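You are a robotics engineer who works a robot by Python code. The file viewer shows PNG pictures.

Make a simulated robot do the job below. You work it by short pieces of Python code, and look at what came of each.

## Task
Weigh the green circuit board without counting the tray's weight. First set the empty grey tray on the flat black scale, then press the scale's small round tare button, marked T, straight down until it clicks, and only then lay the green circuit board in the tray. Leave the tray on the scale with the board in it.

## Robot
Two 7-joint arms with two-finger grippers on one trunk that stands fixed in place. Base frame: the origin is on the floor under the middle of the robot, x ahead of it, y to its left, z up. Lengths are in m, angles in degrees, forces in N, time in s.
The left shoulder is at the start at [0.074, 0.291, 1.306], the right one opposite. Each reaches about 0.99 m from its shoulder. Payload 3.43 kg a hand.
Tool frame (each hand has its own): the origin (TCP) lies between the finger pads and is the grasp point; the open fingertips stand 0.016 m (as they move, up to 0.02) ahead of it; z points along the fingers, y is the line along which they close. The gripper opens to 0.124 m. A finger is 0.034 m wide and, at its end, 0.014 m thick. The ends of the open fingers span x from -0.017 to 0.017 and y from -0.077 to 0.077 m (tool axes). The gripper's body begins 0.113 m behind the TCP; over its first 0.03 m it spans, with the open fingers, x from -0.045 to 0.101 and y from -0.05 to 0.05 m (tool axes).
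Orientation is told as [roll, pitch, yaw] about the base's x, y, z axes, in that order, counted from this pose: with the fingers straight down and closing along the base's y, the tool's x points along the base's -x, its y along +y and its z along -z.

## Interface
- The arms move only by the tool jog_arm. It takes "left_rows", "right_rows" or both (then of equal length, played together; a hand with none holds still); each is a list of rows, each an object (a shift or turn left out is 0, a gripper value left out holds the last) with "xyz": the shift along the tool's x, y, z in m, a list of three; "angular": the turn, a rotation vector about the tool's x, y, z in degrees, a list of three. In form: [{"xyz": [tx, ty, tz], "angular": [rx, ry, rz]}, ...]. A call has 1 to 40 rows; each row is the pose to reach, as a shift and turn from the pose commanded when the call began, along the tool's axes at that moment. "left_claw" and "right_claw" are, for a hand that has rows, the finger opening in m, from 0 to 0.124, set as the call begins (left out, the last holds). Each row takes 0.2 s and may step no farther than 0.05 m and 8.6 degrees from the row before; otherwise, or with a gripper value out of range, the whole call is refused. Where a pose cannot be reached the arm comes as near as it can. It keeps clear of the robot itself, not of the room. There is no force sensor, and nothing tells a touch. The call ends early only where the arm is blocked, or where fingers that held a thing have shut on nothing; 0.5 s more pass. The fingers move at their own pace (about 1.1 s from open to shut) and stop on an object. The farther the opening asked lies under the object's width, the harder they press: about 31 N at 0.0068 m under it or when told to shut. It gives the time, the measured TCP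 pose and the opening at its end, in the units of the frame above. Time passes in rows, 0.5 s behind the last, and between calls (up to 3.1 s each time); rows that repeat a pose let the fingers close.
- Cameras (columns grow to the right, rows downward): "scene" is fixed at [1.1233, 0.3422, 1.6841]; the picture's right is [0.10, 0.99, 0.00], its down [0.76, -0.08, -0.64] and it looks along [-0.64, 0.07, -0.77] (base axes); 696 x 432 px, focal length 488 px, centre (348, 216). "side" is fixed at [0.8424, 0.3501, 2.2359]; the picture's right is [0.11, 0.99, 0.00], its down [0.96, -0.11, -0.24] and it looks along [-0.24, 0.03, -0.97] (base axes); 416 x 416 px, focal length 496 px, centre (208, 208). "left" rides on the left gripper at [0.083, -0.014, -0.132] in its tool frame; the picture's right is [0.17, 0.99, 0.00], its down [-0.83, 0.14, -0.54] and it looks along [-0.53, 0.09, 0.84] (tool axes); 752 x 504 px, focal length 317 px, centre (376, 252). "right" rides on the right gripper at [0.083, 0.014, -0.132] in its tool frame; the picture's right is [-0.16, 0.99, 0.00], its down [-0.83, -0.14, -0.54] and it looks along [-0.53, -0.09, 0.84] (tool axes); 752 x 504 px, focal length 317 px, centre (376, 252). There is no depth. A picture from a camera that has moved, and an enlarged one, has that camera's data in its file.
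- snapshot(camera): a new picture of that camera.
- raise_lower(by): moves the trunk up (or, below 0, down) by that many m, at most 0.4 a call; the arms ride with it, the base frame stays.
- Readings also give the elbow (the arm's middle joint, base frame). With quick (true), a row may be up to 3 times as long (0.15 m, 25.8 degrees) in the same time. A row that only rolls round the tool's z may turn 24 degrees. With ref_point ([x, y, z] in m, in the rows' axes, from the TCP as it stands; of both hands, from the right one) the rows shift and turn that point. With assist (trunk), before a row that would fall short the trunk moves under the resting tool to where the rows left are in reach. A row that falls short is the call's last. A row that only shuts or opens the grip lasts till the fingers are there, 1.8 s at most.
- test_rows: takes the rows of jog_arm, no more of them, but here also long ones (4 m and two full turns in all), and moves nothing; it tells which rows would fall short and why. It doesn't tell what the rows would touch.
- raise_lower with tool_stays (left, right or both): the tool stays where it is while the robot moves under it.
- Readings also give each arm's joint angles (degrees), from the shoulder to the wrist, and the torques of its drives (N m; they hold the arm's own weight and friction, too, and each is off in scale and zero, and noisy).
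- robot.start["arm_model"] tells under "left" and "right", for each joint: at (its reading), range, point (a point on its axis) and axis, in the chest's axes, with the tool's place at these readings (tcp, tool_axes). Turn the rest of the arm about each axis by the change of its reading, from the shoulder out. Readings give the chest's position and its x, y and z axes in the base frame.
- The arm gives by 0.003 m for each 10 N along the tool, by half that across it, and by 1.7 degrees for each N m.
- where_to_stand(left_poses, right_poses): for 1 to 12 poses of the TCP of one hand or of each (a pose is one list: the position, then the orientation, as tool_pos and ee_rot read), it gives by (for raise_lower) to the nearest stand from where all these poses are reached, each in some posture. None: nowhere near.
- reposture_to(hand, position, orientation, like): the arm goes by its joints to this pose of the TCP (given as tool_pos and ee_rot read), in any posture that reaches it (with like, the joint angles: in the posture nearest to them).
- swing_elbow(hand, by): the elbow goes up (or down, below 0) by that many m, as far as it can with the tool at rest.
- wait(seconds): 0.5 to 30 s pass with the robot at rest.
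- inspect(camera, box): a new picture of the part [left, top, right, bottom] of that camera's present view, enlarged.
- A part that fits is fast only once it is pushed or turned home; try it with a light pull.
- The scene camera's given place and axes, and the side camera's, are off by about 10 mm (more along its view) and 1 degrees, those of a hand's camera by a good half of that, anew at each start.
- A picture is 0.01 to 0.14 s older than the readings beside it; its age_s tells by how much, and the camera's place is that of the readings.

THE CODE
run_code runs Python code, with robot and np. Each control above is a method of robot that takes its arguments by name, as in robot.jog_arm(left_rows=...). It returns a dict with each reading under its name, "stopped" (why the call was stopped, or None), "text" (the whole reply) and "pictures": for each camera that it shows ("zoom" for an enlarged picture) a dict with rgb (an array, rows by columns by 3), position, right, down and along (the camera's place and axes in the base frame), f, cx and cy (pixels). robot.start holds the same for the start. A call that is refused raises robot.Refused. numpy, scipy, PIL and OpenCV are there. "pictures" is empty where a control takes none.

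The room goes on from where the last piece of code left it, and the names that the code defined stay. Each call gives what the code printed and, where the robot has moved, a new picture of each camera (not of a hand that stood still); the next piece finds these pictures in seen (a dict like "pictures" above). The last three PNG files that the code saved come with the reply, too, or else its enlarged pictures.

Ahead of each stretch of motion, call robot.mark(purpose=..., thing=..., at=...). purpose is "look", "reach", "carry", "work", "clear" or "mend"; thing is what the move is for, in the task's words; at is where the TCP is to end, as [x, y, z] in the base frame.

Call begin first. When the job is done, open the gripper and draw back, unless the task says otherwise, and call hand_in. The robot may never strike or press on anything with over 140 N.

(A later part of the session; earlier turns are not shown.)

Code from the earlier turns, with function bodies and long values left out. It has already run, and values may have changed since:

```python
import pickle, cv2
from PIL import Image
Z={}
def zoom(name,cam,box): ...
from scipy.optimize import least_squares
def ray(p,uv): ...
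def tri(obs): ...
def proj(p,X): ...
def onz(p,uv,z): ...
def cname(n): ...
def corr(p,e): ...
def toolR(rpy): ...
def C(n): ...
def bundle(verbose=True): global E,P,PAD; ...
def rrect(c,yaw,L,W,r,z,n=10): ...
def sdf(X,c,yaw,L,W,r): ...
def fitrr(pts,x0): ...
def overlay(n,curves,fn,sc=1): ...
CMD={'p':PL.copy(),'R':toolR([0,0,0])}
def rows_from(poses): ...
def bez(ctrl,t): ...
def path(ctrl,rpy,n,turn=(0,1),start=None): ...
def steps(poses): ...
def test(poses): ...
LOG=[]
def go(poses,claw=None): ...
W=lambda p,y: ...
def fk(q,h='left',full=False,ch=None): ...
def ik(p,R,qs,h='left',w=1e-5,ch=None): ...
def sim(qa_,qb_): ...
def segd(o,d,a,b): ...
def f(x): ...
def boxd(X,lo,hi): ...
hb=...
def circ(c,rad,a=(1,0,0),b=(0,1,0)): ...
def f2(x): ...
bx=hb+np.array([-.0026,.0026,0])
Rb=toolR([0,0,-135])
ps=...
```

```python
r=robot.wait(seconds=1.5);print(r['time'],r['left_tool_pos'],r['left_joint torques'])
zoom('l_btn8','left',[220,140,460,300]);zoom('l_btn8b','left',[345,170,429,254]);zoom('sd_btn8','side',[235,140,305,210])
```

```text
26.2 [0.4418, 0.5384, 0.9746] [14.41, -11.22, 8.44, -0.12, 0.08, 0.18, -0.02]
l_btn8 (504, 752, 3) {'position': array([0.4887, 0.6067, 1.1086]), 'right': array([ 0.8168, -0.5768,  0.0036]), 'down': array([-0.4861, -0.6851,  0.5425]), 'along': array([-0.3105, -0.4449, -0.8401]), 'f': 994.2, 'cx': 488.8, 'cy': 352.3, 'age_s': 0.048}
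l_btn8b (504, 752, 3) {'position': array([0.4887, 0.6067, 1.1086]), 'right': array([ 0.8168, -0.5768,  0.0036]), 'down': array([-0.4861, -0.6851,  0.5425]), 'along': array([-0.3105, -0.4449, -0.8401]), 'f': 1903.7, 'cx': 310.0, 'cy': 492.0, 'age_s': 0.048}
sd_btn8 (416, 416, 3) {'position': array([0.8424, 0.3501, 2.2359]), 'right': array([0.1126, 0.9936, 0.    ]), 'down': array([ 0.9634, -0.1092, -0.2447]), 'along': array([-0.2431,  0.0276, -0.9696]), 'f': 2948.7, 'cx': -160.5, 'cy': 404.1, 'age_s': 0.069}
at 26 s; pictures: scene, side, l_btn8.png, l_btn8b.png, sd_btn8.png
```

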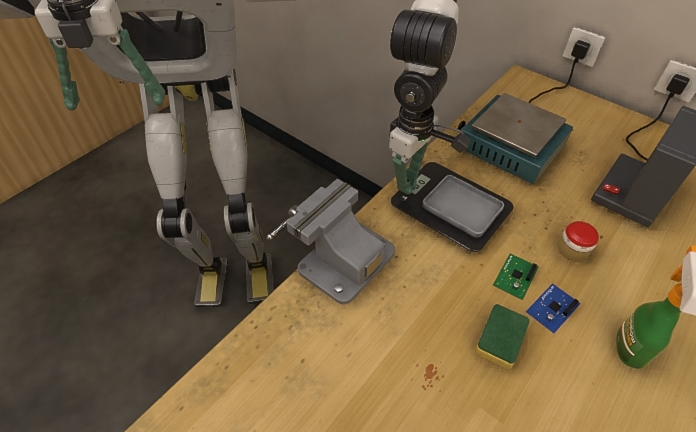

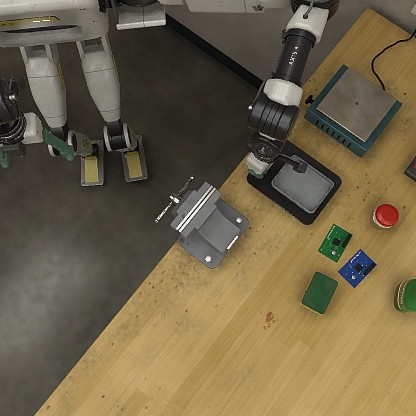

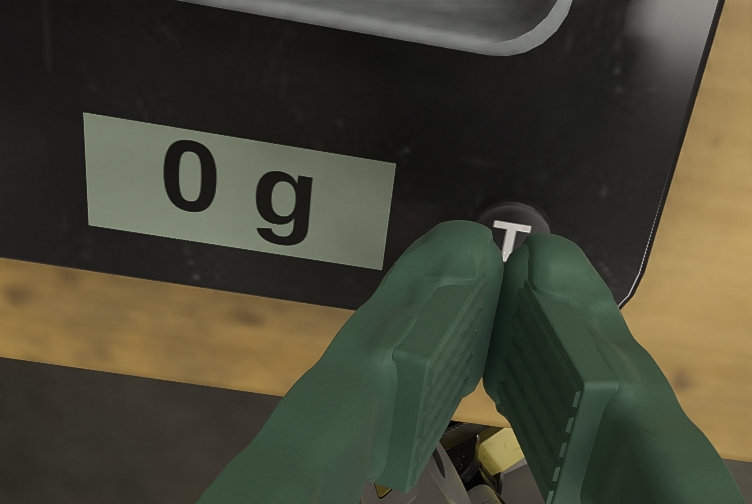

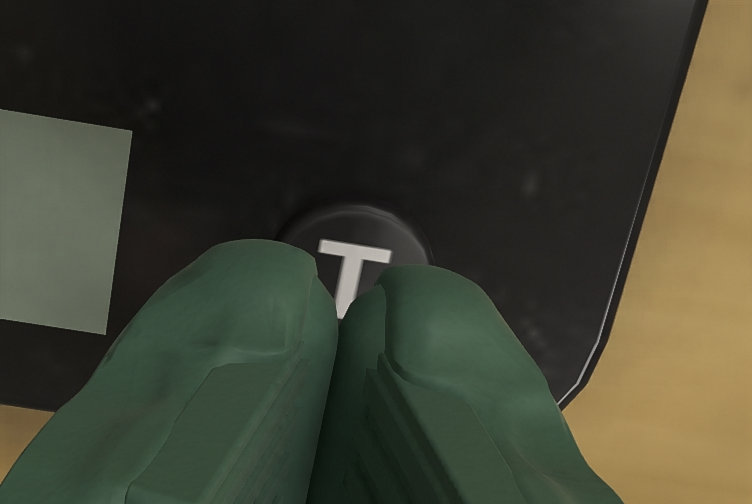

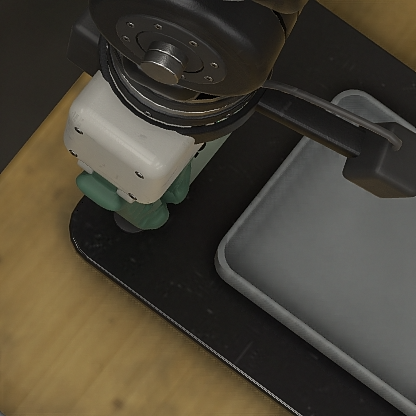

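```python
zoom('sc_b2','scene',[457,238,573,310]);zoom('sd_b2','side',[300,208,370,278])
def crop(n,box,sc,fn,gamma=.6):
    im=Z[n]['rgb'][box[1]:box[3],box[0]:box[2]].astype(float)/255
    Image.fromarray(cv2.resize((im**gamma*255).astype(np.uint8),None,fx=sc,fy=sc,interpolation=cv2.INTER_CUBIC)).save(fn)
crop('sc_b2',[190,70,510,390],3,'o1.png');crop('sd_b2',[85,70,335,340],4,'o2.png')
```

```text
sc_b2 (432, 696, 3) {'position': array([1.1233, 0.3422, 1.6841]), 'right': array([0.1024, 0.9947, 0.    ]), 'down': array([ 0.7631, -0.0786, -0.6414]), 'along': array([-0.6381,  0.0657, -0.7672]), 'f': 2929.4, 'cx': -654.0, 'cy': -132.0, 'age_s': 0.088}
sd_b2 (416, 416, 3) {'position': array([0.8424, 0.3501, 2.2359]), 'right': array([0.1126, 0.9936, 0.    ]), 'down': array([ 0.9634, -0.1092, -0.2447]), 'along': array([-0.2431,  0.0276, -0.9696]), 'f': 2948.7, 'cx': -546.7, 'cy': 0.0, 'age_s': 0.069}
at 26 s; pictures: sd_b2.png, o1.png, o2.png
```

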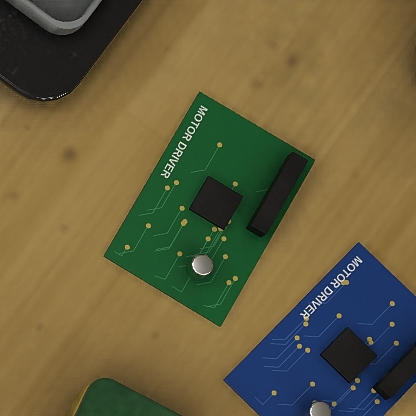

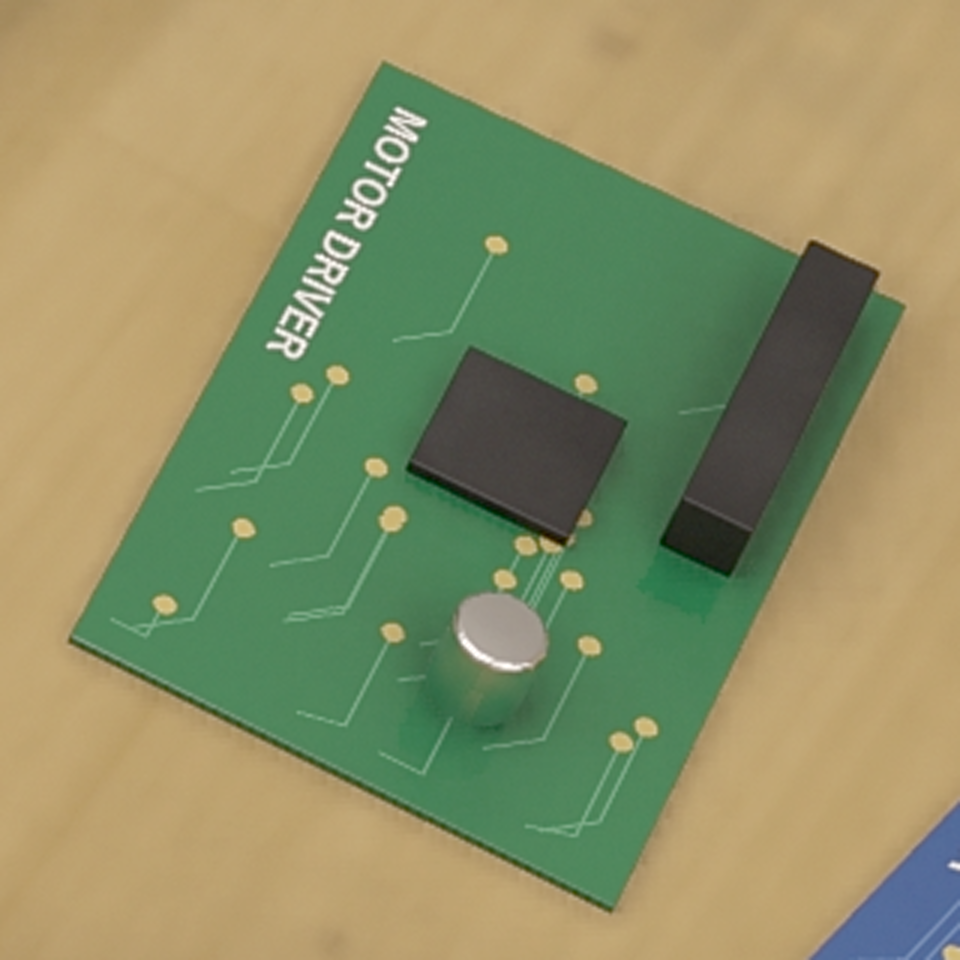

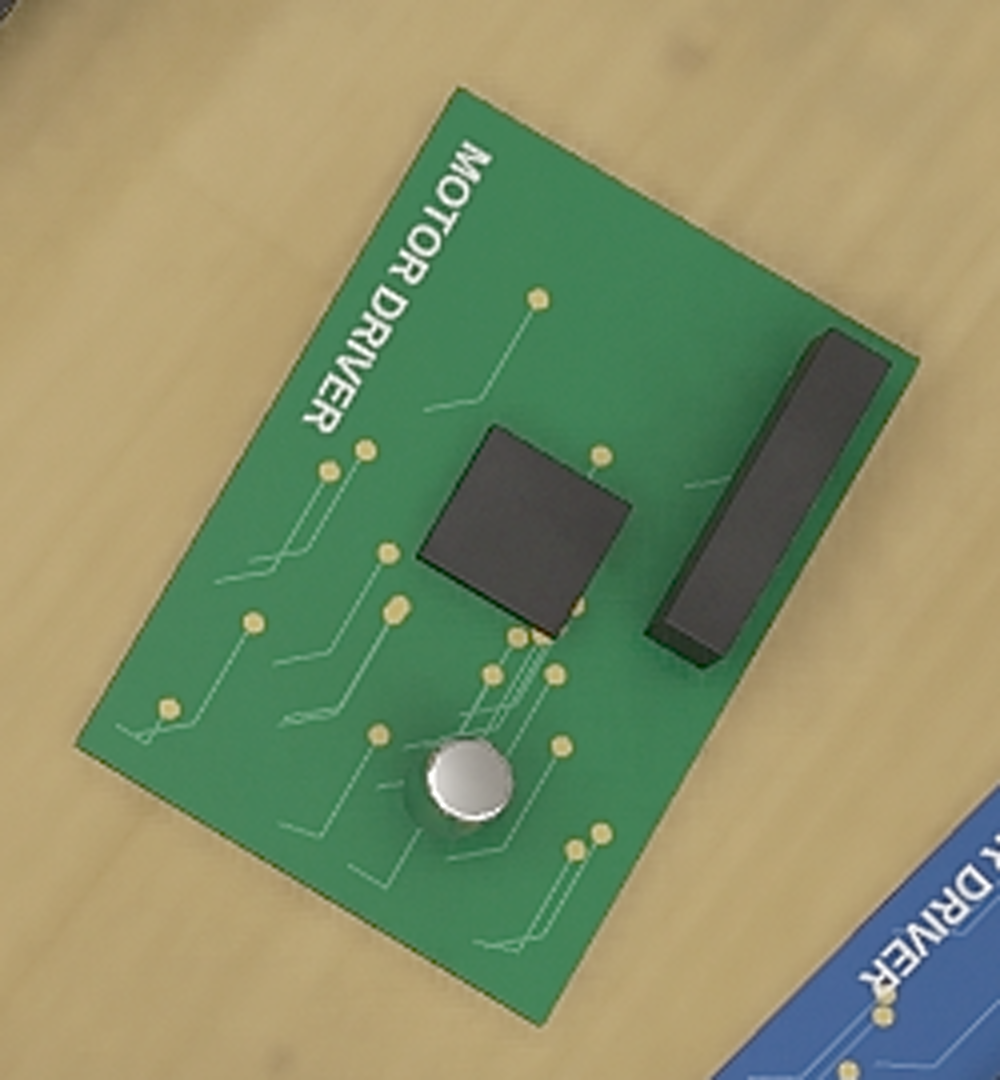

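```python
a=lambda u,v:('sc_b2',(190+u/3,70+v/3));b=lambda u,v:('sd_b2',(85+u/4,70+v/4))
F=dict(G1=[a(384,61),b(459,86)],G2=[a(906,305),b(921,358)],G3=[a(612,905),b(543,1024)],G4=[a(69,636),b(76,743)],
H1=[a(811,240),b(832,327)],H2=[a(879,271),b(891,363)],H3=[a(751,531),b(723,657)],H4=[a(683,499),b(663,622)],H3b=[a(730,576),b(704,669)],H4b=[a(662,544),b(644,633)],
C1=[a(472,346),b(494,423)],C2=[a(628,420),b(633,505)],C3=[a(569,533),b(558,636)],C4=[a(410,458),b(419,554)],cap=[a(502,630),b(470,779)],pad=[a(497,245),b(539,299)])
FP={k:tri([(C(n),uv) for n,uv in o]) for k,o in F.items()}
bc=np.mean([FP[k] for k in('G1','G2','G3','G4')],0);bu=FP['G4']+FP['G3']-FP['G1']-FP['G2'];bu[2]=0;bu/=np.linalg.norm(bu);bv=np.array([-bu[1],bu[0],0])
print(bc,np.degrees(np.arctan2(bu[1],bu[0])))
for k,X in FP.items(): print(k,X,np.round(1000*np.array([(X-bc)@bu,(X-bc)@bv,X[2]-bc[2]]),1))
print('timer',tri([(C('sc_0'),(582,233)),(C('sd_0'),(387,214)),(C('l_0'),(579,273))]),'sponge',tri([(C('sc_0'),(504,333)),(C('sd_0'),(320,292)),(C('l_0'),(413,329))]))
```

```text
[0.6492 0.7212 0.9154] -39.02535582017228
G1 [0.5956 0.7262 0.9154] [-44.7 -29.8   0. ]
G2 [0.6329 0.7728 0.9152] [-45.1  29.8  -0.2]
G3 [0.7028 0.7161 0.9156] [44.9 29.8  0.3]
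G4 [0.6653 0.6697 0.9153] [ 45.  -29.8  -0.1]
H1 [0.6298 0.7603 0.9248] [-39.7  18.2   9.4]
H2 [0.6347 0.766  0.9252] [-39.5  25.7   9.8]
H3 [0.6655 0.741  0.9252] [ 0.2 25.7  9.8]
H4 [0.6608 0.7352 0.925 ] [ 0.2 18.2  9.6]
H3b [0.6654 0.7414 0.9162] [-0.1 25.9  0.8]
H4b [0.6605 0.7356 0.9158] [-0.2 18.4  0.4]
C1 [0.6351 0.7226 0.9177] [-11.8  -7.8   2.4]
C2 [0.6462 0.7363 0.918 ] [-11.8   9.9   2.6]
C3 [0.6601 0.7249 0.9189] [6.2 9.8 3.5]
C4 [0.649  0.7111 0.9186] [ 6.3 -7.9  3.2]
cap [0.6761 0.7099 0.9273] [28.1  8.2 11.9]
pad [0.6212 0.7307 0.9157] [-27.7 -10.2   0.3]
timer [0.5971 0.8552 0.9659] sponge [0.7758 0.6511 0.9412]
at 26 s; pictures: none, as the robot has not moved
```

```python
r=LOG[-1];CH=[np.array(r['chest position']),np.array(r['chest axes']).T];qn=np.array(r['left_joint angles']);print(fk(qn)[0],r['left_tool_pos'])
gh=bc-.026*bu+.022*bv;print(gh)
qA=np.array([-59,141,0,25,-8,64,100.])
for z in(.932,.96,1.0,1.03):
    q,e=ik(*W([gh[0],gh[1],z],-39),qA);print(z,np.round(q),round(e,4))
d=np.array([gh[0]-.074,gh[1]-.291,0]);d/=np.linalg.norm(d)
for ex in(-.01,-.005,0,.005,.01):
    q,e=ik(*W(np.array([gh[0],gh[1],.932])+ex*d,-39),qA);print(ex,np.round(q),round(e,4))
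test([W([.6,.7,1.0],-39),W([gh[0],gh[1],.97],-39),W([gh[0],gh[1],.932],-39)])
test([W([.6,.7,1.0],-39),W([bc[0],bc[1],.97],-39),W([bc[0],bc[1],.932],-39)])
print(robot.where_to_stand(left_poses=[[gh[0],gh[1],.932,0,0,-39]])['text'])
```

```text
[0.4426 0.5402 0.9748] [0.4418, 0.5384, 0.9747]
[0.6428 0.7547 0.9154]
0.932 [-66. 141.   2.  17.  -0.  71. 102.] 0.002
0.96 [-61. 141.  -1.  20.  -3.  72.  99.] 0.0
1.0 [-54. 142.  -4.  26.  -7.  72.  96.] 0.0
1.03 [-50. 142.  -6.  28.  -7.  73.  96.] 0.0
-0.01 [-60. 141.  -1.  27.  -4.  66.  99.] 0.0
-0.005 [-63. 141.   1.  21.  -3.  69.  99.] 0.0
0 [-66. 141.   2.  17.  -0.  71. 102.] 0.002
0.005 [-66. 141.   2.  17.  -0.  71. 102.] 0.0058
0.01 [-66. 141.   2.  16.  -0.  70. 102.] 0.0096
left hand would fall short: row 2, 3 (row 2: joint 3 at its end (1 is at the shoulder); short by 0.053 m and 0.0 degrees; another posture of the arm reaches the last pose; with assist the robot looks for a place from which the rows are in reach)
left hand would fall short: row 2, 3 (row 2: joint 3 at its end (1 is at the shoulder); short by 0.036 m and 0.0 degrees; another posture of the arm reaches the last pose; with assist the robot looks for a place from which the rows are in reach)
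by: None
at 26 s; pictures: scene, side
```

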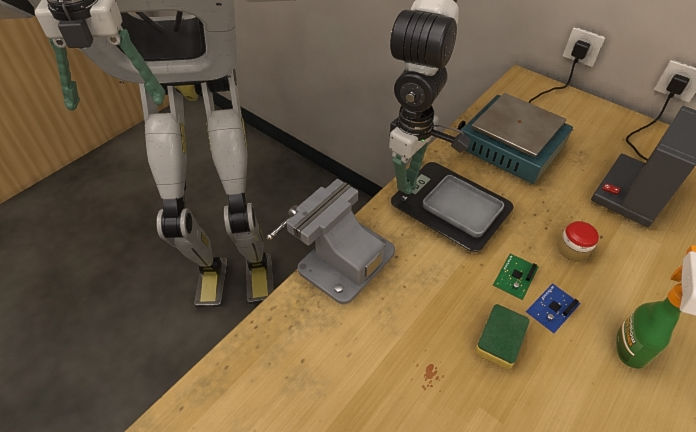

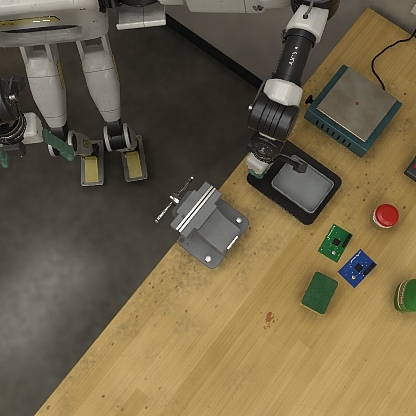

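```python
res=[]
goal=np.array([gh[0],gh[1],.96]);here=CMD['p'].copy()
Ss=[]
for S,ys in [([.45,.56,1.06],-125),([.48,.60,1.06],-110),([.52,.64,1.06],-100),([.57,.69,1.06],-80),([.48,.60,1.10],-110),([.55,.67,1.10],-90)]:
    qs,e=ik(*W(S,ys),qn+[5,-10,-8,-10,0,10,10])
    print(S,np.round(qs),round(e,4))
    if e<1e-3: Ss.append((np.array(S),qs))
Es=[]
for Ept in [[.63,.745,1.06],[.63,.745,1.10],[.60,.72,1.08],[.56,.68,1.08],[.52,.64,1.10],[.48,.6,1.12],[.56,.68,1.14]]:
    for j3 in(-40,-10,20,50):
        qe,e=ik(*W(Ept,-39),np.array([-35,135,j3,50,-j3-20,55,100.]))
        if e<1e-3: Es.append((np.array(Ept),qe))
for S,qs in Ss:
    for Ept,qe in Es:
        tr=[fk(qs+(qe-qs)*u) for u in np.linspace(0,1,21)];X=np.array([t[0] for t in tr])
        L=np.linalg.norm(np.diff(X,axis=0),axis=1).sum()+np.linalg.norm(S-here)+np.linalg.norm(goal-Ept)
        dev=max(np.linalg.norm(S+(Ept-S)*np.linspace(0,1,30)[:,None]-x,axis=1).min() for x in X)
        res.append((round(L,3),round(dev,3),round(X[:,2].min(),3),round(max(np.degrees(np.arccos(-t[1][2,2].clip(-1,1))) for t in tr)),S,Ept,np.round(qe)))
res.sort(key=lambda t:t[0])
for t in [t for t in res if t[2]>min(t[4][2],t[5][2])-.045][:15]: print(t)
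```

```text
[0.45, 0.56, 1.06] [ 168.   71. -141.  108.  -84.   14.   -5.] 0.0
[0.48, 0.6, 1.06] [ 162.   69. -138.   95.  -84.   14.    1.] 0.0
[0.52, 0.64, 1.06] [ 153.   64. -133.   79.  -84.   17.    0.] 0.0
[0.57, 0.69, 1.06] [ 145.   53. -138.   54.  -80.   28.    7.] 0.0
[0.48, 0.6, 1.1] [ 170.   65. -145.   94.  -84.   20.    0.] 0.0033
[0.55, 0.67, 1.1] [ 154.   55. -140.   64.  -84.   26.    1.] 0.0
at 26 s; pictures: none, as the robot has not moved
```

```python
for t in res[:10]: print(t)
res.sort(key=lambda t:min(t[4][2],t[5][2])-t[2])
for t in res[:10]: print(t)
for Ept,qe in Es: print(Ept,np.round(qe))
print('bottle base',onz(C('sc_0'),(638,345),.914),'dev',onz(C('sc_0'),(650,226),.914),onz(C('sc_0'),(592,200),.914))
```

```text
(np.float64(0.814), np.float64(0.136), np.float64(0.984), 20, array([0.45, 0.56, 1.06]), array([0.48, 0.6 , 1.12]), array([ -1., 121.,  22.,  96., -78.,  26.,  73.]))
(np.float64(0.851), np.float64(0.177), np.float64(0.972), 19, array([0.45, 0.56, 1.06]), array([0.52, 0.64, 1.1 ]), array([-15., 122.,  31.,  80., -79.,  26.,  63.]))
(np.float64(0.858), np.float64(0.139), np.float64(0.972), 20, array([0.48, 0.6 , 1.06]), array([0.48, 0.6 , 1.12]), array([ -1., 121.,  22.,  96., -78.,  26.,  73.]))
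(np.float64(0.867), np.float64(0.153), np.float64(0.973), 23, array([0.45, 0.56, 1.06]), array([0.48, 0.6 , 1.12]), array([  3., 128.,   8.,  98., -65.,  32.,  77.]))
(np.float64(0.896), np.float64(0.183), np.float64(0.96), 19, array([0.48, 0.6 , 1.06]), array([0.52, 0.64, 1.1 ]), array([-15., 122.,  31.,  80., -79.,  26.,  63.]))
(np.float64(0.91), np.float64(0.157), np.float64(0.961), 22, array([0.48, 0.6 , 1.06]), array([0.48, 0.6 , 1.12]), array([  3., 128.,   8.,  98., -65.,  32.,  77.]))
(np.float64(0.919), np.float64(0.197), np.float64(0.957), 23, array([0.45, 0.56, 1.06]), array([0.52, 0.64, 1.1 ]), array([ -7., 130.,  10.,  84., -62.,  35.,  71.]))
(np.float64(0.943), np.float64(0.161), np.float64(0.951), 21, array([0.52, 0.64, 1.06]), array([0.48, 0.6 , 1.12]), array([ -1., 121.,  22.,  96., -78.,  26.,  73.]))
(np.float64(0.963), np.float64(0.204), np.float64(0.945), 22, array([0.48, 0.6 , 1.06]), array([0.52, 0.64, 1.1 ]), array([ -7., 130.,  10.,  84., -62.,  35.,  71.]))
(np.float64(0.968), np.float64(0.245), np.float64(0.955), 21, array([0.45, 0.56, 1.06]), array([0.56, 0.68, 1.08]), array([-25., 128.,  29.,  63., -74.,  33.,  55.]))
(np.float64(0.814), np.float64(0.136), np.float64(0.984), 20, array([0.45, 0.56, 1.06]), array([0.48, 0.6 , 1.12]), array([ -1., 121.,  22.,  96., -78.,  26.,  73.]))
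(np.float64(0.867), np.float64(0.153), np.float64(0.973), 23, array([0.45, 0.56, 1.06]), array([0.48, 0.6 , 1.12]), array([  3., 128.,   8.,  98., -65.,  32.,  77.]))
(np.float64(0.851), np.float64(0.177), np.float64(0.972), 19, array([0.45, 0.56, 1.06]), array([0.52, 0.64, 1.1 ]), array([-15., 122.,  31.,  80., -79.,  26.,  63.]))
(np.float64(0.858), np.float64(0.139), np.float64(0.972), 20, array([0.48, 0.6 , 1.06]), array([0.48, 0.6 , 1.12]), array([ -1., 121.,  22.,  96., -78.,  26.,  73.]))
(np.float64(1.072), np.float64(0.269), np.float64(0.962), 22, array([0.45, 0.56, 1.06]), array([0.56, 0.68, 1.14]), array([-21., 132.,  26.,  58., -80.,  38.,  49.]))
(np.float64(0.91), np.float64(0.157), np.float64(0.961), 22, array([0.48, 0.6 , 1.06]), array([0.48, 0.6 , 1.12]), array([  3., 128.,   8.,  98., -65.,  32.,  77.]))
(np.float64(0.896), np.float64(0.183), np.float64(0.96), 19, array([0.48, 0.6 , 1.06]), array([0.52, 0.64, 1.1 ]), array([-15., 122.,  31.,  80., -79.,  26.,  63.]))
(np.float64(0.919), np.float64(0.197), np.float64(0.957), 23, array([0.45, 0.56, 1.06]), array([0.52, 0.64, 1.1 ]), array([ -7., 130.,  10.,  84., -62.,  35.,  71.]))
(np.float64(0.968), np.float64(0.245), np.float64(0.955), 21, array([0.45, 0.56, 1.06]), array([0.56, 0.68, 1.08]), array([-25., 128.,  29.,  63., -74.,  33.,  55.]))
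(np.float64(0.943), np.float64(0.161), np.float64(0.951), 21, array([0.52, 0.64, 1.06]), array([0.48, 0.6 , 1.12]), array([ -1., 121.,  22.,  96., -78.,  26.,  73.]))
[0.63  0.745 1.06 ] [-40. 143. -20.  39.  16.  69. 115.]
[0.63  0.745 1.06 ] [-39. 143. -11.  40. -10.  69.  94.]
[0.63  0.745 1.06 ] [-41. 143.  -5.  36. -25.  69.  81.]
[0.63  0.745 1.06 ] [-46. 143.   1.  30. -39.  71.  69.]
[0.63  0.745 1.1  ] [-36. 144. -21.  39.  14.  73. 113.]
[0.63  0.745 1.1  ] [-37. 144. -11.  38. -17.  73.  88.]
[0.63  0.745 1.1  ] [-38. 144.  -8.  36. -25.  73.  80.]
[0.63  0.745 1.1  ] [-42. 144.  -4.  30. -37.  75.  70.]
[0.6  0.72 1.08] [-41. 147. -48.  37.  69.  54. 158.]
[0.6  0.72 1.08] [-30. 141.   1.  51. -43.  59.  69.]
[0.6  0.72 1.08] [-30. 141.   1.  51. -44.  58.  68.]
[0.6  0.72 1.08] [-36. 139.  14.  41. -63.  55.  52.]
[0.56 0.68 1.08] [-17. 147. -18.  76. -15.  51.  93.]
[0.56 0.68 1.08] [-17. 140.  -5.  73. -38.  48.  78.]
[0.56 0.68 1.08] [-18. 136.   6.  70. -53.  44.  68.]
[0.56 0.68 1.08] [-25. 128.  29.  63. -74.  33.  55.]
[0.52 0.64 1.1 ] [ -6. 147. -17.  90. -23.  45.  91.]
[0.52 0.64 1.1 ] [ -6. 146. -16.  89. -26.  45.  89.]
[0.52 0.64 1.1 ] [ -7. 130.  10.  84. -62.  35.  71.]
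[0.52 0.64 1.1 ] [-15. 122.  31.  80. -79.  26.  63.]
[0.48 0.6  1.12] [  4. 147. -16. 102. -29.  41.  91.]
[0.48 0.6  1.12] [  4. 147. -16. 102. -29.  41.  91.]
[0.48 0.6  1.12] [  3. 128.   8.  98. -65.  32.  77.]
[0.48 0.6  1.12] [ -1. 121.  22.  96. -78.  26.  73.]
[0.56 0.68 1.14] [-12. 144.  -9.  72. -38.  55.  77.]
[0.56 0.68 1.14] [-14. 139.   4.  67. -57.  50.  64.]
[0.56 0.68 1.14] [-21. 132.  26.  58. -80.  38.  49.]
bottle base [0.8089 0.8877 0.914 ] dev [0.5548 1.0422 0.914 ] [0.472  0.9516 0.914 ]
at 26 s; pictures: none, as the robot has not moved
```

```python
res=[];Ss=[];Es=[]
for S,ys in [([.4415,.5392,1.03],-125),([.4415,.5392,1.045],-125),([.43,.56,1.04],-125)]:
    qs,e=ik(*W(S,ys),qn+[12,-2,-10,0,0,5,10]);print(S,np.round(qs),round(e,4))
    Ss.append((np.array(S),qs))
for Ept in [[.44,.58,1.10],[.44,.58,1.13],[.46,.58,1.12],[.46,.58,1.15],[.48,.6,1.15],[.44,.62,1.12]]:
    qe,e=ik(*W(Ept,-39),np.array([0,120,22,100,-78,25,75.]))
    if e<1e-3: Es.append((np.array(Ept),qe))
for S,qs in Ss:
    for Ept,qe in Es:
        tr=[fk(qs+(qe-qs)*u) for u in np.linspace(0,1,21)];X=np.array([t[0] for t in tr])
        L=np.linalg.norm(np.diff(X,axis=0),axis=1).sum()+np.linalg.norm(S-here)+np.linalg.norm(goal-Ept)
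        print(round(L,3),X[X[:,2].argmin()],X[:,1].max().round(3),X[:,1].min().round(3),S,Ept,np.round(qe))
test([W([.4415,.5392,1.045],-125)])
```

```text
[0.4415, 0.5392, 1.03] [ 160.   73. -134.  112.  -83.   10.   -0.] 0.0
[0.4415, 0.5392, 1.045] [ 163.   72. -137.  112.  -84.   11.   -0.] 0.0
[0.43, 0.56, 1.04] [ 169.   74. -143.  111.  -84.   11.   -4.] 0.0
0.691 [0.3986 0.5277 0.9793] 0.627 0.508 [0.4415 0.5392 1.03  ] [0.44 0.58 1.1 ] [  6. 116.  18. 107. -78.  21.  79.]
0.733 [0.4033 0.5209 0.9834] 0.634 0.51 [0.4415 0.5392 1.03  ] [0.44 0.58 1.13] [ 10. 119.  16. 106. -78.  26.  78.]
0.738 [0.4039 0.5267 0.98  ] 0.646 0.512 [0.4415 0.5392 1.03  ] [0.46 0.58 1.12] [  3. 119.  20. 103. -78.  25.  77.]
0.778 [0.4017 0.5306 0.9851] 0.652 0.514 [0.4415 0.5392 1.03  ] [0.46 0.58 1.15] [  6. 121.  21. 101. -81.  28.  76.]
0.793 [0.4017 0.5436 0.982 ] 0.679 0.519 [0.4415 0.5392 1.03  ] [0.48 0.6  1.15] [ -0. 121.  25.  93. -83.  27.  70.]
0.714 [0.3952 0.5404 0.977 ] 0.66 0.515 [0.4415 0.5392 1.03  ] [0.44 0.62 1.12] [ 10. 118.  12. 100. -79.  25.  71.]
0.711 [0.4016 0.5212 0.986 ] 0.626 0.503 [0.4415 0.5392 1.045 ] [0.44 0.58 1.1 ] [  6. 116.  18. 107. -78.  21.  79.]
0.752 [0.3975 0.5251 0.991 ] 0.632 0.505 [0.4415 0.5392 1.045 ] [0.44 0.58 1.13] [ 10. 119.  16. 106. -78.  26.  78.]
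0.758 [0.3982 0.5324 0.9873] 0.644 0.508 [0.4415 0.5392 1.045 ] [0.46 0.58 1.12] [  3. 119.  20. 103. -78.  25.  77.]
0.796 [0.4049 0.5241 0.9928] 0.65 0.51 [0.4415 0.5392 1.045 ] [0.46 0.58 1.15] [  6. 121.  21. 101. -81.  28.  76.]
0.811 [0.4053 0.5368 0.9898] 0.677 0.515 [0.4415 0.5392 1.045 ] [0.48 0.6  1.15] [ -0. 121.  25.  93. -83.  27.  70.]
0.734 [0.3986 0.5337 0.9838] 0.658 0.51 [0.4415 0.5392 1.045 ] [0.44 0.62 1.12] [ 10. 118.  12. 100. -79.  25.  71.]
0.709 [0.395  0.5341 0.9835] 0.631 0.52 [0.43 0.56 1.04] [0.44 0.58 1.1 ] [  6. 116.  18. 107. -78.  21.  79.]
0.753 [0.3994 0.5279 0.9879] 0.637 0.521 [0.43 0.56 1.04] [0.44 0.58 1.13] [ 10. 119.  16. 106. -78.  26.  78.]
0.759 [0.3912 0.5448 0.9846] 0.65 0.524 [0.43 0.56 1.04] [0.46 0.58 1.12] [  3. 119.  20. 103. -78.  25.  77.]
0.798 [0.3976 0.5371 0.9894] 0.656 0.525 [0.43 0.56 1.04] [0.46 0.58 1.15] [  6. 121.  21. 101. -81.  28.  76.]
0.813 [0.3975 0.5501 0.9866] 0.683 0.532 [0.43 0.56 1.04] [0.48 0.6  1.15] [ -0. 121.  25.  93. -83.  27.  70.]
0.733 [0.3914 0.5462 0.981 ] 0.663 0.526 [0.43 0.56 1.04] [0.44 0.62 1.12] [ 10. 118.  12. 100. -79.  25.  71.]
every row is in reach
at 26 s; pictures: scene, side
```

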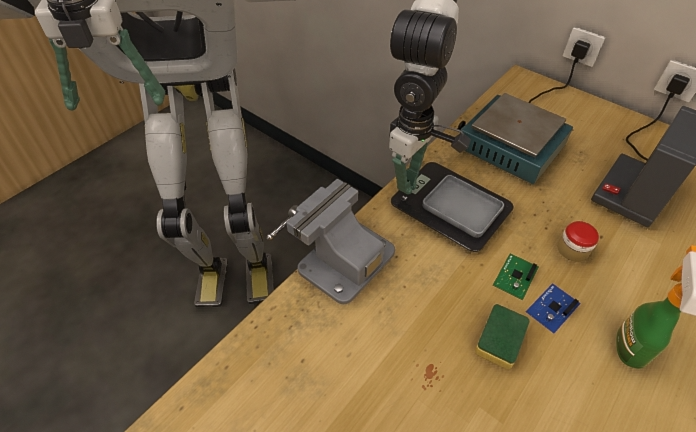

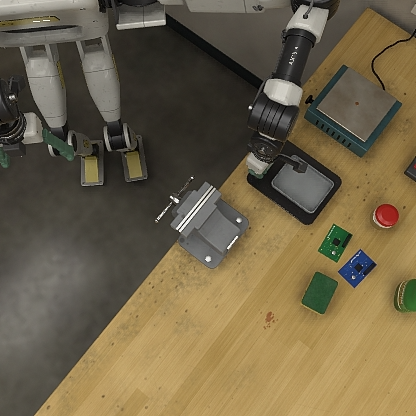

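```python
robot.mark(purpose='reach',thing='green circuit board',at=[gh[0],gh[1],.933])
r=go(path([[.4415,.5392,1.031]],[0,0,-120],4),claw=.028)
Ept=[.45,.58,1.135];qe,e=ik(*W(Ept,-39),np.array([8,120,18,104,-78,26,77.]));print(qe,e)
try:
    r=robot.reposture_to(hand='left',position=Ept,orientation=[0,0,-39],like=qe.tolist());print(r['text']);LOG.append(r)
    CMD['p']=np.array(Ept);CMD['R']=toolR([0,0,-39])
    test([W([.6,.72,1.04],-39),W([gh[0],gh[1],.97],-39),W([gh[0],gh[1],.945],-39),W([gh[0],gh[1],.932],-39)])
except robot.Refused as ex: print('refused',ex)
```

```text
stopped None cmd [0.4415 0.5392 1.031 ]
time: 27.5
left_tool_pos: [0.4411, 0.5388, 1.0319]
left_ee_rot: [0.0, -0.4, -120.0]
left_width: 0.0281
left_joint angles: [159.7, 73.1, -134.2, 111.6, -83.5, 10.0, 4.4]
left_joint torques: [13.59, -15.14, 8.85, -1.01, 0.04, 0.31, -0.07]
left_elbow: [0.1835, 0.6504, 1.381]
left joints allow a turn about the tool's z of: [170.0, -160.0]
trunk travel left (down, up): [-0.461, 0.13]
chest position: [0.0573, 0.0006, 1.3138]
chest axes: [[0.8936, -0.0001, -0.4488], [0.0, 1.0, -0.0002], [0.4488, 0.0001, 0.8936]]
[  7.8104 120.4148  16.8837 104.0472 -78.0707  26.6113  77.3917] 8.68681667333118e-09
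time: 36.1
left_tool_pos: [0.4495, 0.5807, 1.1347]
left_ee_rot: [-0.1, -0.3, -38.9]
left_width: 0.0281
left_joint angles: [10.0, 124.1, 10.4, 104.7, -72.0, 29.1, 78.7]
left_joint torques: [12.96, 16.04, 7.74, -3.93, 0.16, 0.34, 0.02]
left_elbow: [0.1656, 0.6049, 1.5092]
right_tool_pos: [0.4327, 0.0305, 1.2234]
right_ee_rot: [0.0, 0.0, 0.0]
right_width: 0.1239
right_joint angles: [157.9, -0.8, -96.3, 96.9, -77.2, 40.1, -170.0]
right_joint torques: [20.71, 7.68, 5.47, -6.26, 0.29, -0.11, 0.12]
right_elbow: [0.3673, -0.2542, 1.5577]
trunk travel left (down, up): [-0.461, 0.13]
chest position: [0.057, 0.0003, 1.3143]
chest axes: [[0.894, 0.0, -0.448], [0.0, 1.0, 0.0], [0.448, -0.0001, 0.894]]
left hand would fall short: row 4 (row 4: joint 1 at its end (1 is at the shoulder); short by 0.007 m and 0.0 degrees; the last pose is in reach with the trunk moved by -0.05 m; with assist the robot looks for a place from which the rows are in reach)
at 36 s; pictures: scene, left, side
```

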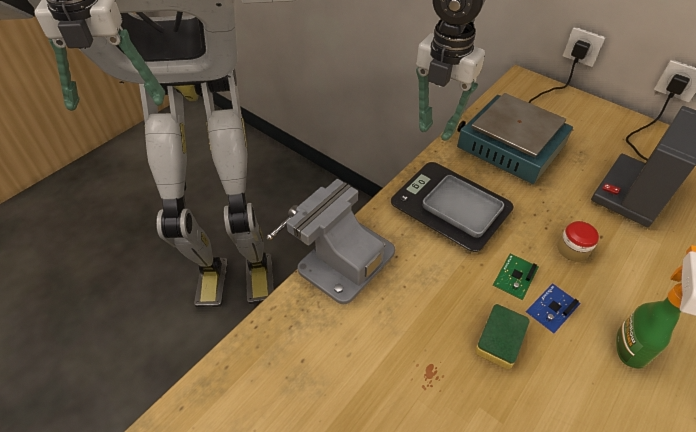

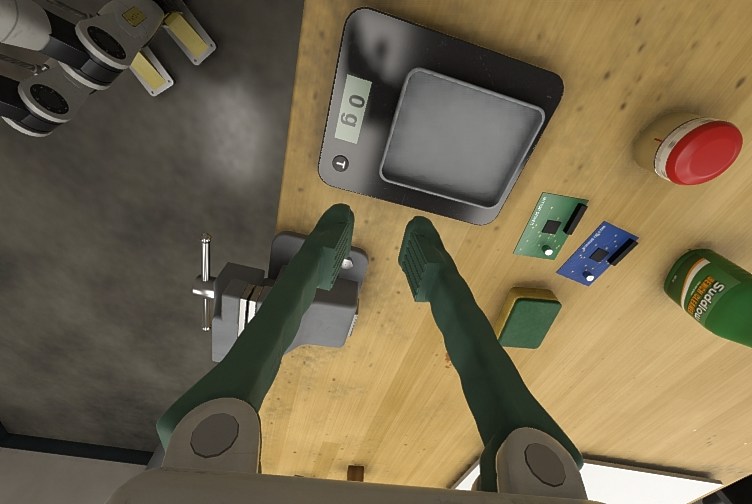

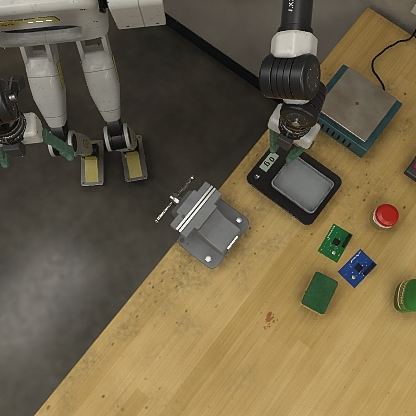

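```python
Z['l_9']=seen['left']
zoom('l_tray9','left',[320,40,605,230]);zoom('sd_tray9','side',[255,140,350,235]);zoom('sc_tray9','scene',[395,165,525,246])
robot.mark(purpose='reach',thing='green circuit board',at=[gh[0],gh[1],.933])
r=robot.raise_lower(by=-.055);print(r['text']);LOG.append(r)
CMD['p']=np.array(Ept)+[0,0,-.055]
test([W([.6,.72,1.02],-39),W([gh[0],gh[1],.99],-39),W([gh[0],gh[1],.945],-39),W([gh[0],gh[1],.930],-39)])
```

```text
l_tray9 (504, 752, 3) {'position': array([0.3764, 0.6196, 1.267 ]), 'right': array([ 0.4902,  0.8716, -0.0017]), 'down': array([ 0.7329, -0.4112,  0.5421]), 'along': array([ 0.4717, -0.267 , -0.8403]), 'f': 837.2, 'cx': 147.8, 'cy': 560.7, 'age_s': 0.037}
sd_tray9 (416, 416, 3) {'position': array([0.8424, 0.3501, 2.2359]), 'right': array([0.1126, 0.9936, 0.    ]), 'down': array([ 0.9634, -0.1092, -0.2447]), 'along': array([-0.2431,  0.0276, -0.9696]), 'f': 2172.7, 'cx': -205.8, 'cy': 297.8, 'age_s': 0.057}
sc_tray9 (432, 696, 3) {'position': array([1.1233, 0.3422, 1.6841]), 'right': array([0.1024, 0.9947, 0.    ]), 'down': array([ 0.7631, -0.0786, -0.6414]), 'along': array([-0.6381,  0.0657, -0.7672]), 'f': 2603.9, 'cx': -249.3, 'cy': 272.0, 'age_s': 0.077}
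time: 37.4
left_tool_pos: [0.4498, 0.5793, 1.0813]
left_ee_rot: [0.4, 0.0, -38.8]
left_width: 0.0281
left_joint angles: [16.5, 123.1, 9.4, 106.8, -73.1, 28.2, 79.2]
left_joint torques: [13.04, 15.57, 7.26, -3.51, 0.16, 0.17, 0.02]
left_elbow: [0.1704, 0.6112, 1.4521]
right_tool_pos: [0.4319, 0.0294, 1.1708]
right_ee_rot: [0.1, 0.0, 0.0]
right_width: 0.1239
right_joint angles: [158.0, -0.5, -90.2, 97.7, -83.5, 37.0, -169.7]
right_joint torques: [20.44, 6.86, 5.39, -5.13, 0.35, -0.2, 0.16]
right_elbow: [0.3896, -0.2541, 1.4858]
trunk travel left (down, up): [-0.406, 0.185]
chest position: [0.0684, 0.0007, 1.2595]
chest axes: [[0.8618, 0.0, -0.5072], [0.0, 1.0, 0.0002], [0.5072, -0.0002, 0.8618]]
every row is in reach
at 37 s; pictures: scene, right, left, side, l_tray9.png, sd_tray9.png, sc_tray9.png
```

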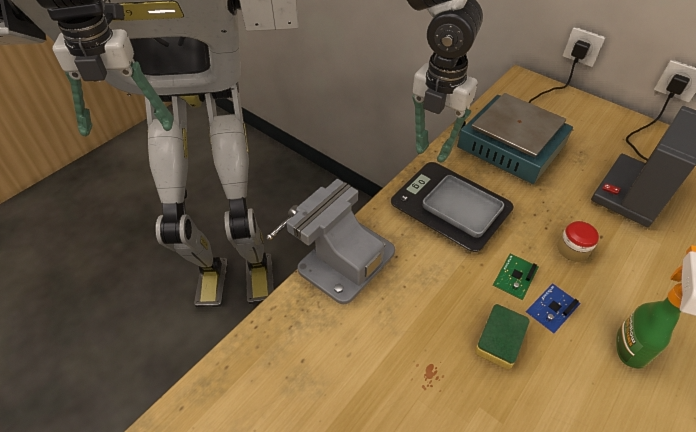

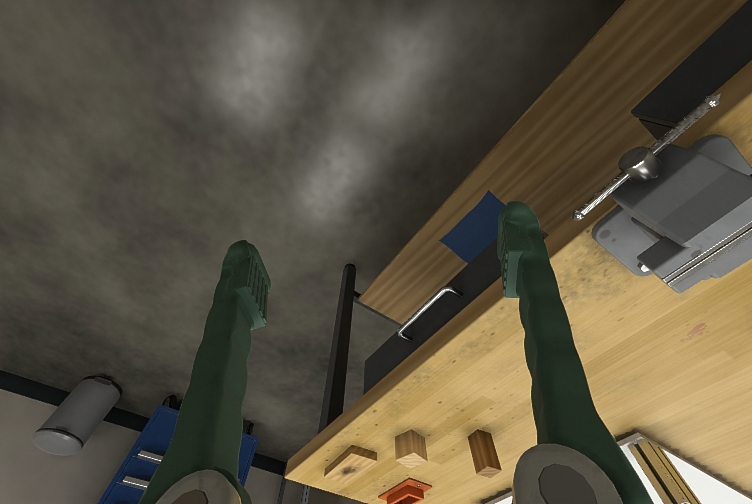

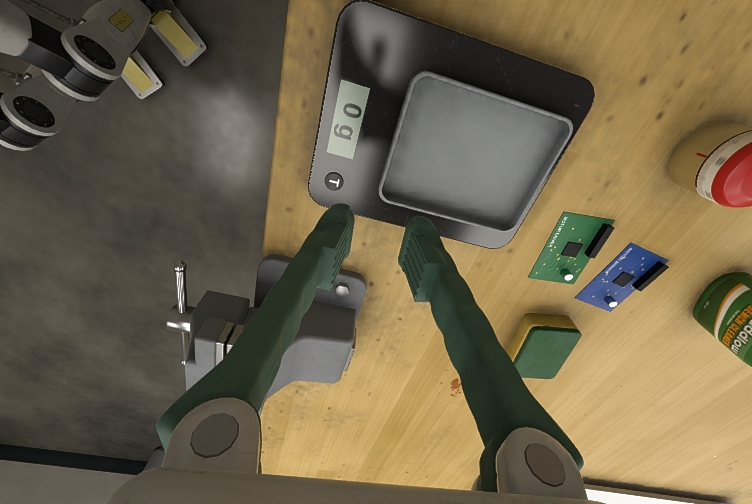

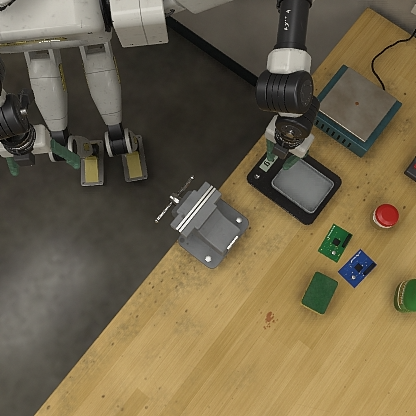

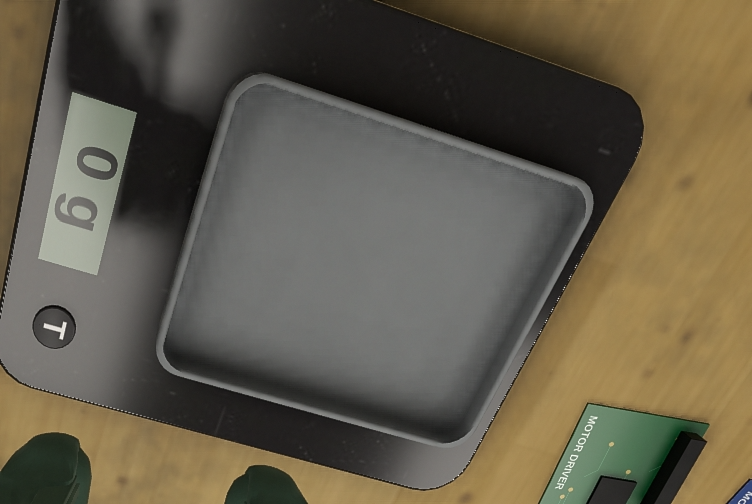

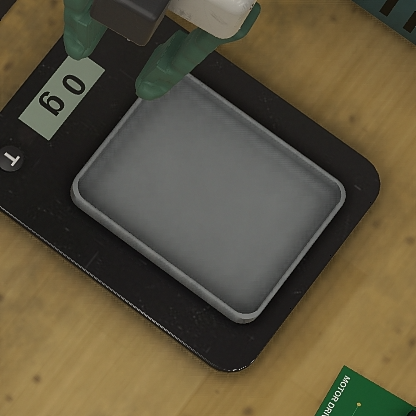

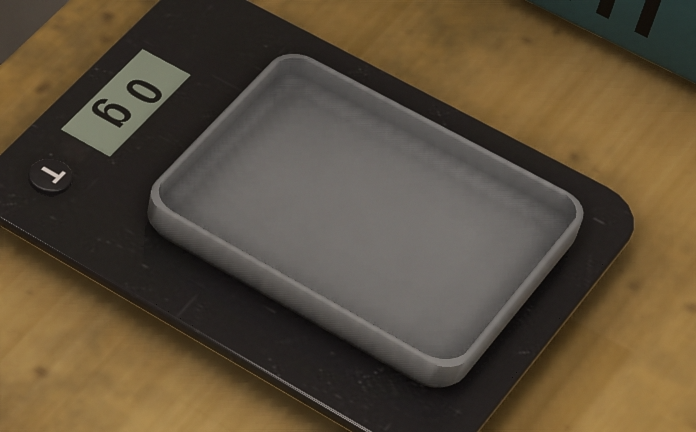

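```python
CMD['p']=np.array([.45,.5797,1.0808])
hv=np.array([gh[0],gh[1],.962])
robot.mark(purpose='reach',thing='green circuit board',at=[gh[0],gh[1],.935])
ps=path([[.56,.68,1.06],hv+[0,0,.075],hv],[0,0,-39],11);print(steps(ps))
r=go(ps)
zoom('l_b10','left',[270,120,495,270]);zoom('sc_b10','scene',[457,232,573,304])
```

```text
(np.float64(0.03828708013097076), np.float64(0.0))
stopped None cmd [0.6428 0.7547 0.962 ]
time: 40.0
left_tool_pos: [0.6441, 0.7536, 0.9606]
left_ee_rot: [-0.1, -0.1, -39.2]
left_width: 0.0281
left_joint angles: [-50.2, 142.4, 3.5, 22.3, -32.2, 72.7, 73.0]
left_joint torques: [25.68, 0.66, -0.39, -8.73, 0.15, 0.24, 0.03]
left_elbow: [0.3914, 0.5223, 1.2698]
left joints allow a turn about the tool's z of: [300.0, -100.0]
trunk travel left (down, up): [-0.406, 0.185]
chest position: [0.068, -0.001, 1.2617]
chest axes: [[0.8623, 0.0, -0.5064], [0.0, 1.0, 0.0], [0.5064, 0.0, 0.8623]]
l_b10 (504, 752, 3) {'position': array([0.5709, 0.7942, 1.0942]), 'right': array([ 0.4953,  0.8687, -0.0009]), 'down': array([ 0.7315, -0.4165,  0.5398]), 'along': array([ 0.4686, -0.268 , -0.8419]), 'f': 1060.4, 'cx': 354.3, 'cy': 442.5, 'age_s': 0.043}
sc_b10 (432, 696, 3) {'position': array([1.1233, 0.3422, 1.6841]), 'right': array([0.1024, 0.9947, 0.    ]), 'down': array([ 0.7631, -0.0786, -0.6414]), 'along': array([-0.6381,  0.0657, -0.7672]), 'f': 2929.4, 'cx': -654.0, 'cy': -96.0, 'age_s': 0.049}
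at 40 s; pictures: scene, left, side, l_b10.png, sc_b10.png
```

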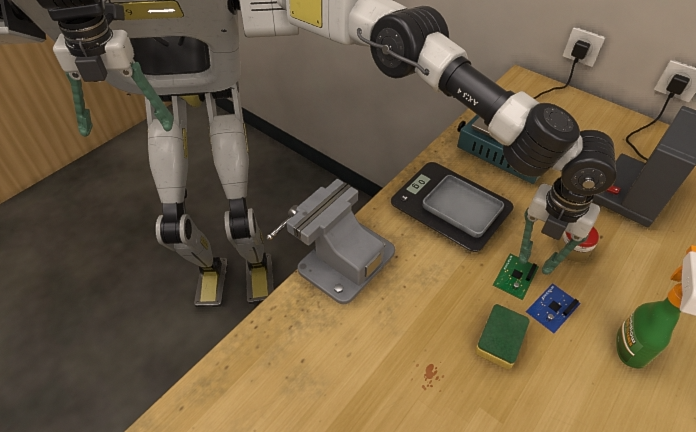

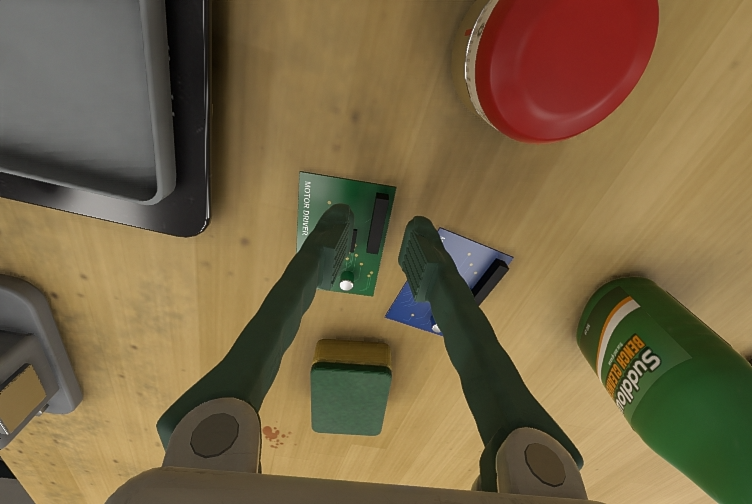

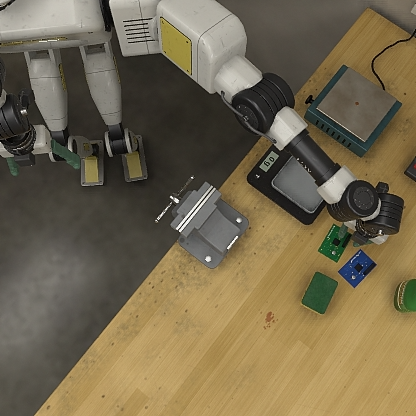

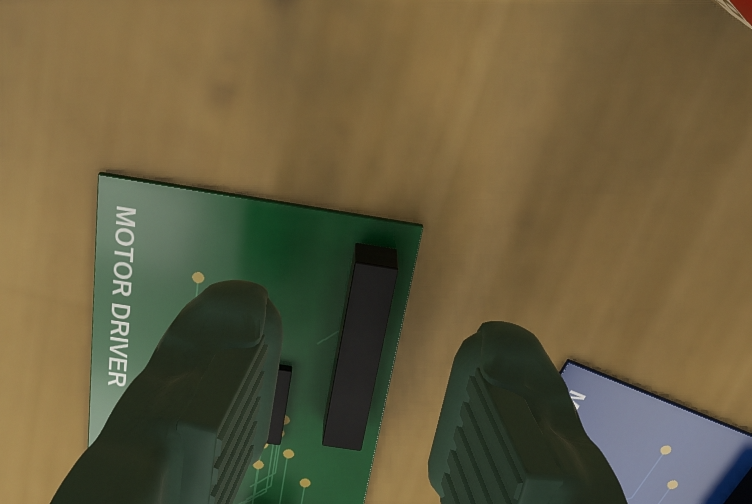

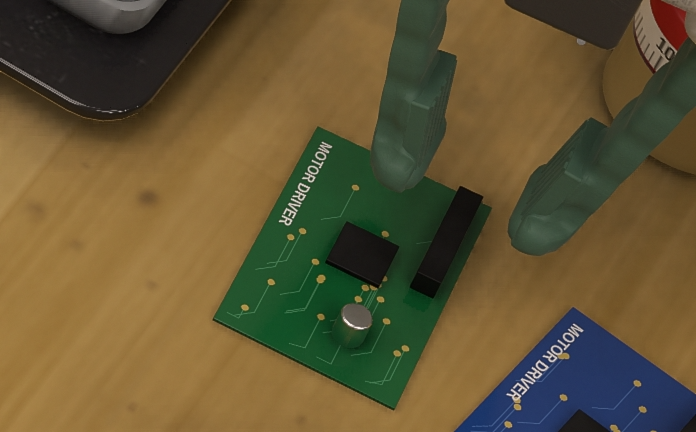

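```python
P10,R10=np.array(r['left_tool_pos']),toolR(r['left_ee_rot'])
for k,uv in dict(G1=(99,175),G2=(423,227),H1=(355,263),H2=(396,269),H3=(360,450),H4=(323,445),pad=(198,277),C2=(292,371),C3=(281,444)).items():
    X=tri([(C(F[k][0][0]),F[k][0][1]),(C('l_b10'),uv)]);print(k,X,'tool',np.round(1000*R10.T@(X-P10),1),np.round(proj(C('l_b10'),X)-uv,1))
SIL3=[('sc_b10',-1,[(372,160),(377,177),(388,187),(402,190),(416,185),(427,168)]),('sc_b10',1,[(508,230),(512,245),(524,253),(539,254),(553,248),(565,238)]),
('l_b10',-1,[(198,295),(215,284),(235,280),(255,282),(268,290),(279,310),(282,330)]),('l_b10',1,[(460,347),(470,333),(484,322),(500,321),(520,325),(537,339),(429,458),(431,480)])]
def f3(x):
    out=[]
    for n,sy,l in SIL3:
        for uv in l:
            o,d=ray(C(n),uv);out.append(1000*(segd(R10.T@(o-P10),R10.T@d,np.array([x[4]-x[0],x[5]+sy*x[1],x[2]]),np.array([x[4]+x[0],x[5]+sy*x[1],x[2]]))-x[3]))
    return out
so=least_squares(f3,[.01,.021,.011,.007,0,0],x_scale=.001);print(so.x,np.round(so.fun,1))
```

```text
G1 [0.5967 0.7251 0.9173] tool [ 18.8 -51.9  43.4] [1.3 0.3]
G2 [0.634  0.7714 0.9172] tool [19.1  7.5 43.3] [1.3 0.1]
H1 [0.6307 0.759  0.9266] tool [13.9 -4.2 34. ] [1.9 0.2]
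H2 [0.6353 0.7649 0.9266] tool [14.   3.2 34. ] [2.1 0.2]
H3 [0.6661 0.7401 0.9264] tool [-25.5   3.4  34.3] [1.3 0.1]
H4 [0.6615 0.7342 0.9263] tool [-25.6  -4.   34.3] [1.5 0.1]
pad [0.622  0.7296 0.9173] tool [  2.  -32.5  43.4] [1.7 0.2]
C2 [0.647  0.7352 0.9195] tool [-13.8 -12.3  41.1] [1.  0.1]
C3 [0.6605 0.7243 0.9197] tool [-31.2 -12.3  41. ] [ 0.4 -0. ]
[ 0.0092  0.022   0.0098  0.0081  0.0001 -0.0013] [-0.2 -0.4 -0.1  0.2  0.2 -0.  -0.4  0.4  0.2 -0.2 -0.3  0.9 -0.  -0.1 -0.1  0.2  0.2 -0.4 -0.6 -0.1  0.1  0.5  0.1 -0.1 -0.4  0.1  0.2]
at 40 s; pictures: none, as the robot has not moved
```

```python
g2=CMD['p']+CMD['R']@np.array([.003,.0007,.026])
robot.mark(purpose='reach',thing='green circuit board',at=g2.tolist())
r=go(path([g2+[0,0,.015],g2],[0,0,-39],5),claw=.017)
zoom('l_b11','left',[270,130,495,280]);zoom('sc_b11','scene',[457,232,573,304])
```

```text
stopped None cmd [0.6409 0.7571 0.936 ]
time: 41.3
left_tool_pos: [0.6396, 0.7569, 0.9343]
left_ee_rot: [-0.2, 0.0, -39.0]
left_width: 0.0168
left_joint angles: [-51.0, 141.3, 3.5, 24.9, -26.4, 70.0, 77.9]
left_joint torques: [25.99, 1.29, -0.05, -8.24, 0.02, 0.14, -0.03]
left_elbow: [0.3904, 0.5289, 1.2604]
left joints allow a turn about the tool's z of: [300.0, -100.0]
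trunk travel left (down, up): [-0.406, 0.185]
chest position: [0.0684, 0.0003, 1.2591]
chest axes: [[0.8614, 0.0, -0.5079], [0.0, 1.0, -0.0001], [0.5079, 0.0001, 0.8614]]
l_b11 (504, 752, 3) {'position': array([0.5675, 0.7984, 1.0666]), 'right': array([ 0.4936,  0.8696, -0.0037]), 'down': array([ 0.7335, -0.414 ,  0.5391]), 'along': array([ 0.4673, -0.2688, -0.8422]), 'f': 1060.4, 'cx': 354.3, 'cy': 409.1, 'age_s': 0.022}
sc_b11 (432, 696, 3) {'position': array([1.1233, 0.3422, 1.6841]), 'right': array([0.1024, 0.9947, 0.    ]), 'down': array([ 0.7631, -0.0786, -0.6414]), 'along': array([-0.6381,  0.0657, -0.7672]), 'f': 2929.4, 'cx': -654.0, 'cy': -96.0, 'age_s': 0.062}
at 41 s; pictures: scene, left, side, l_b11.png, sc_b11.png
```

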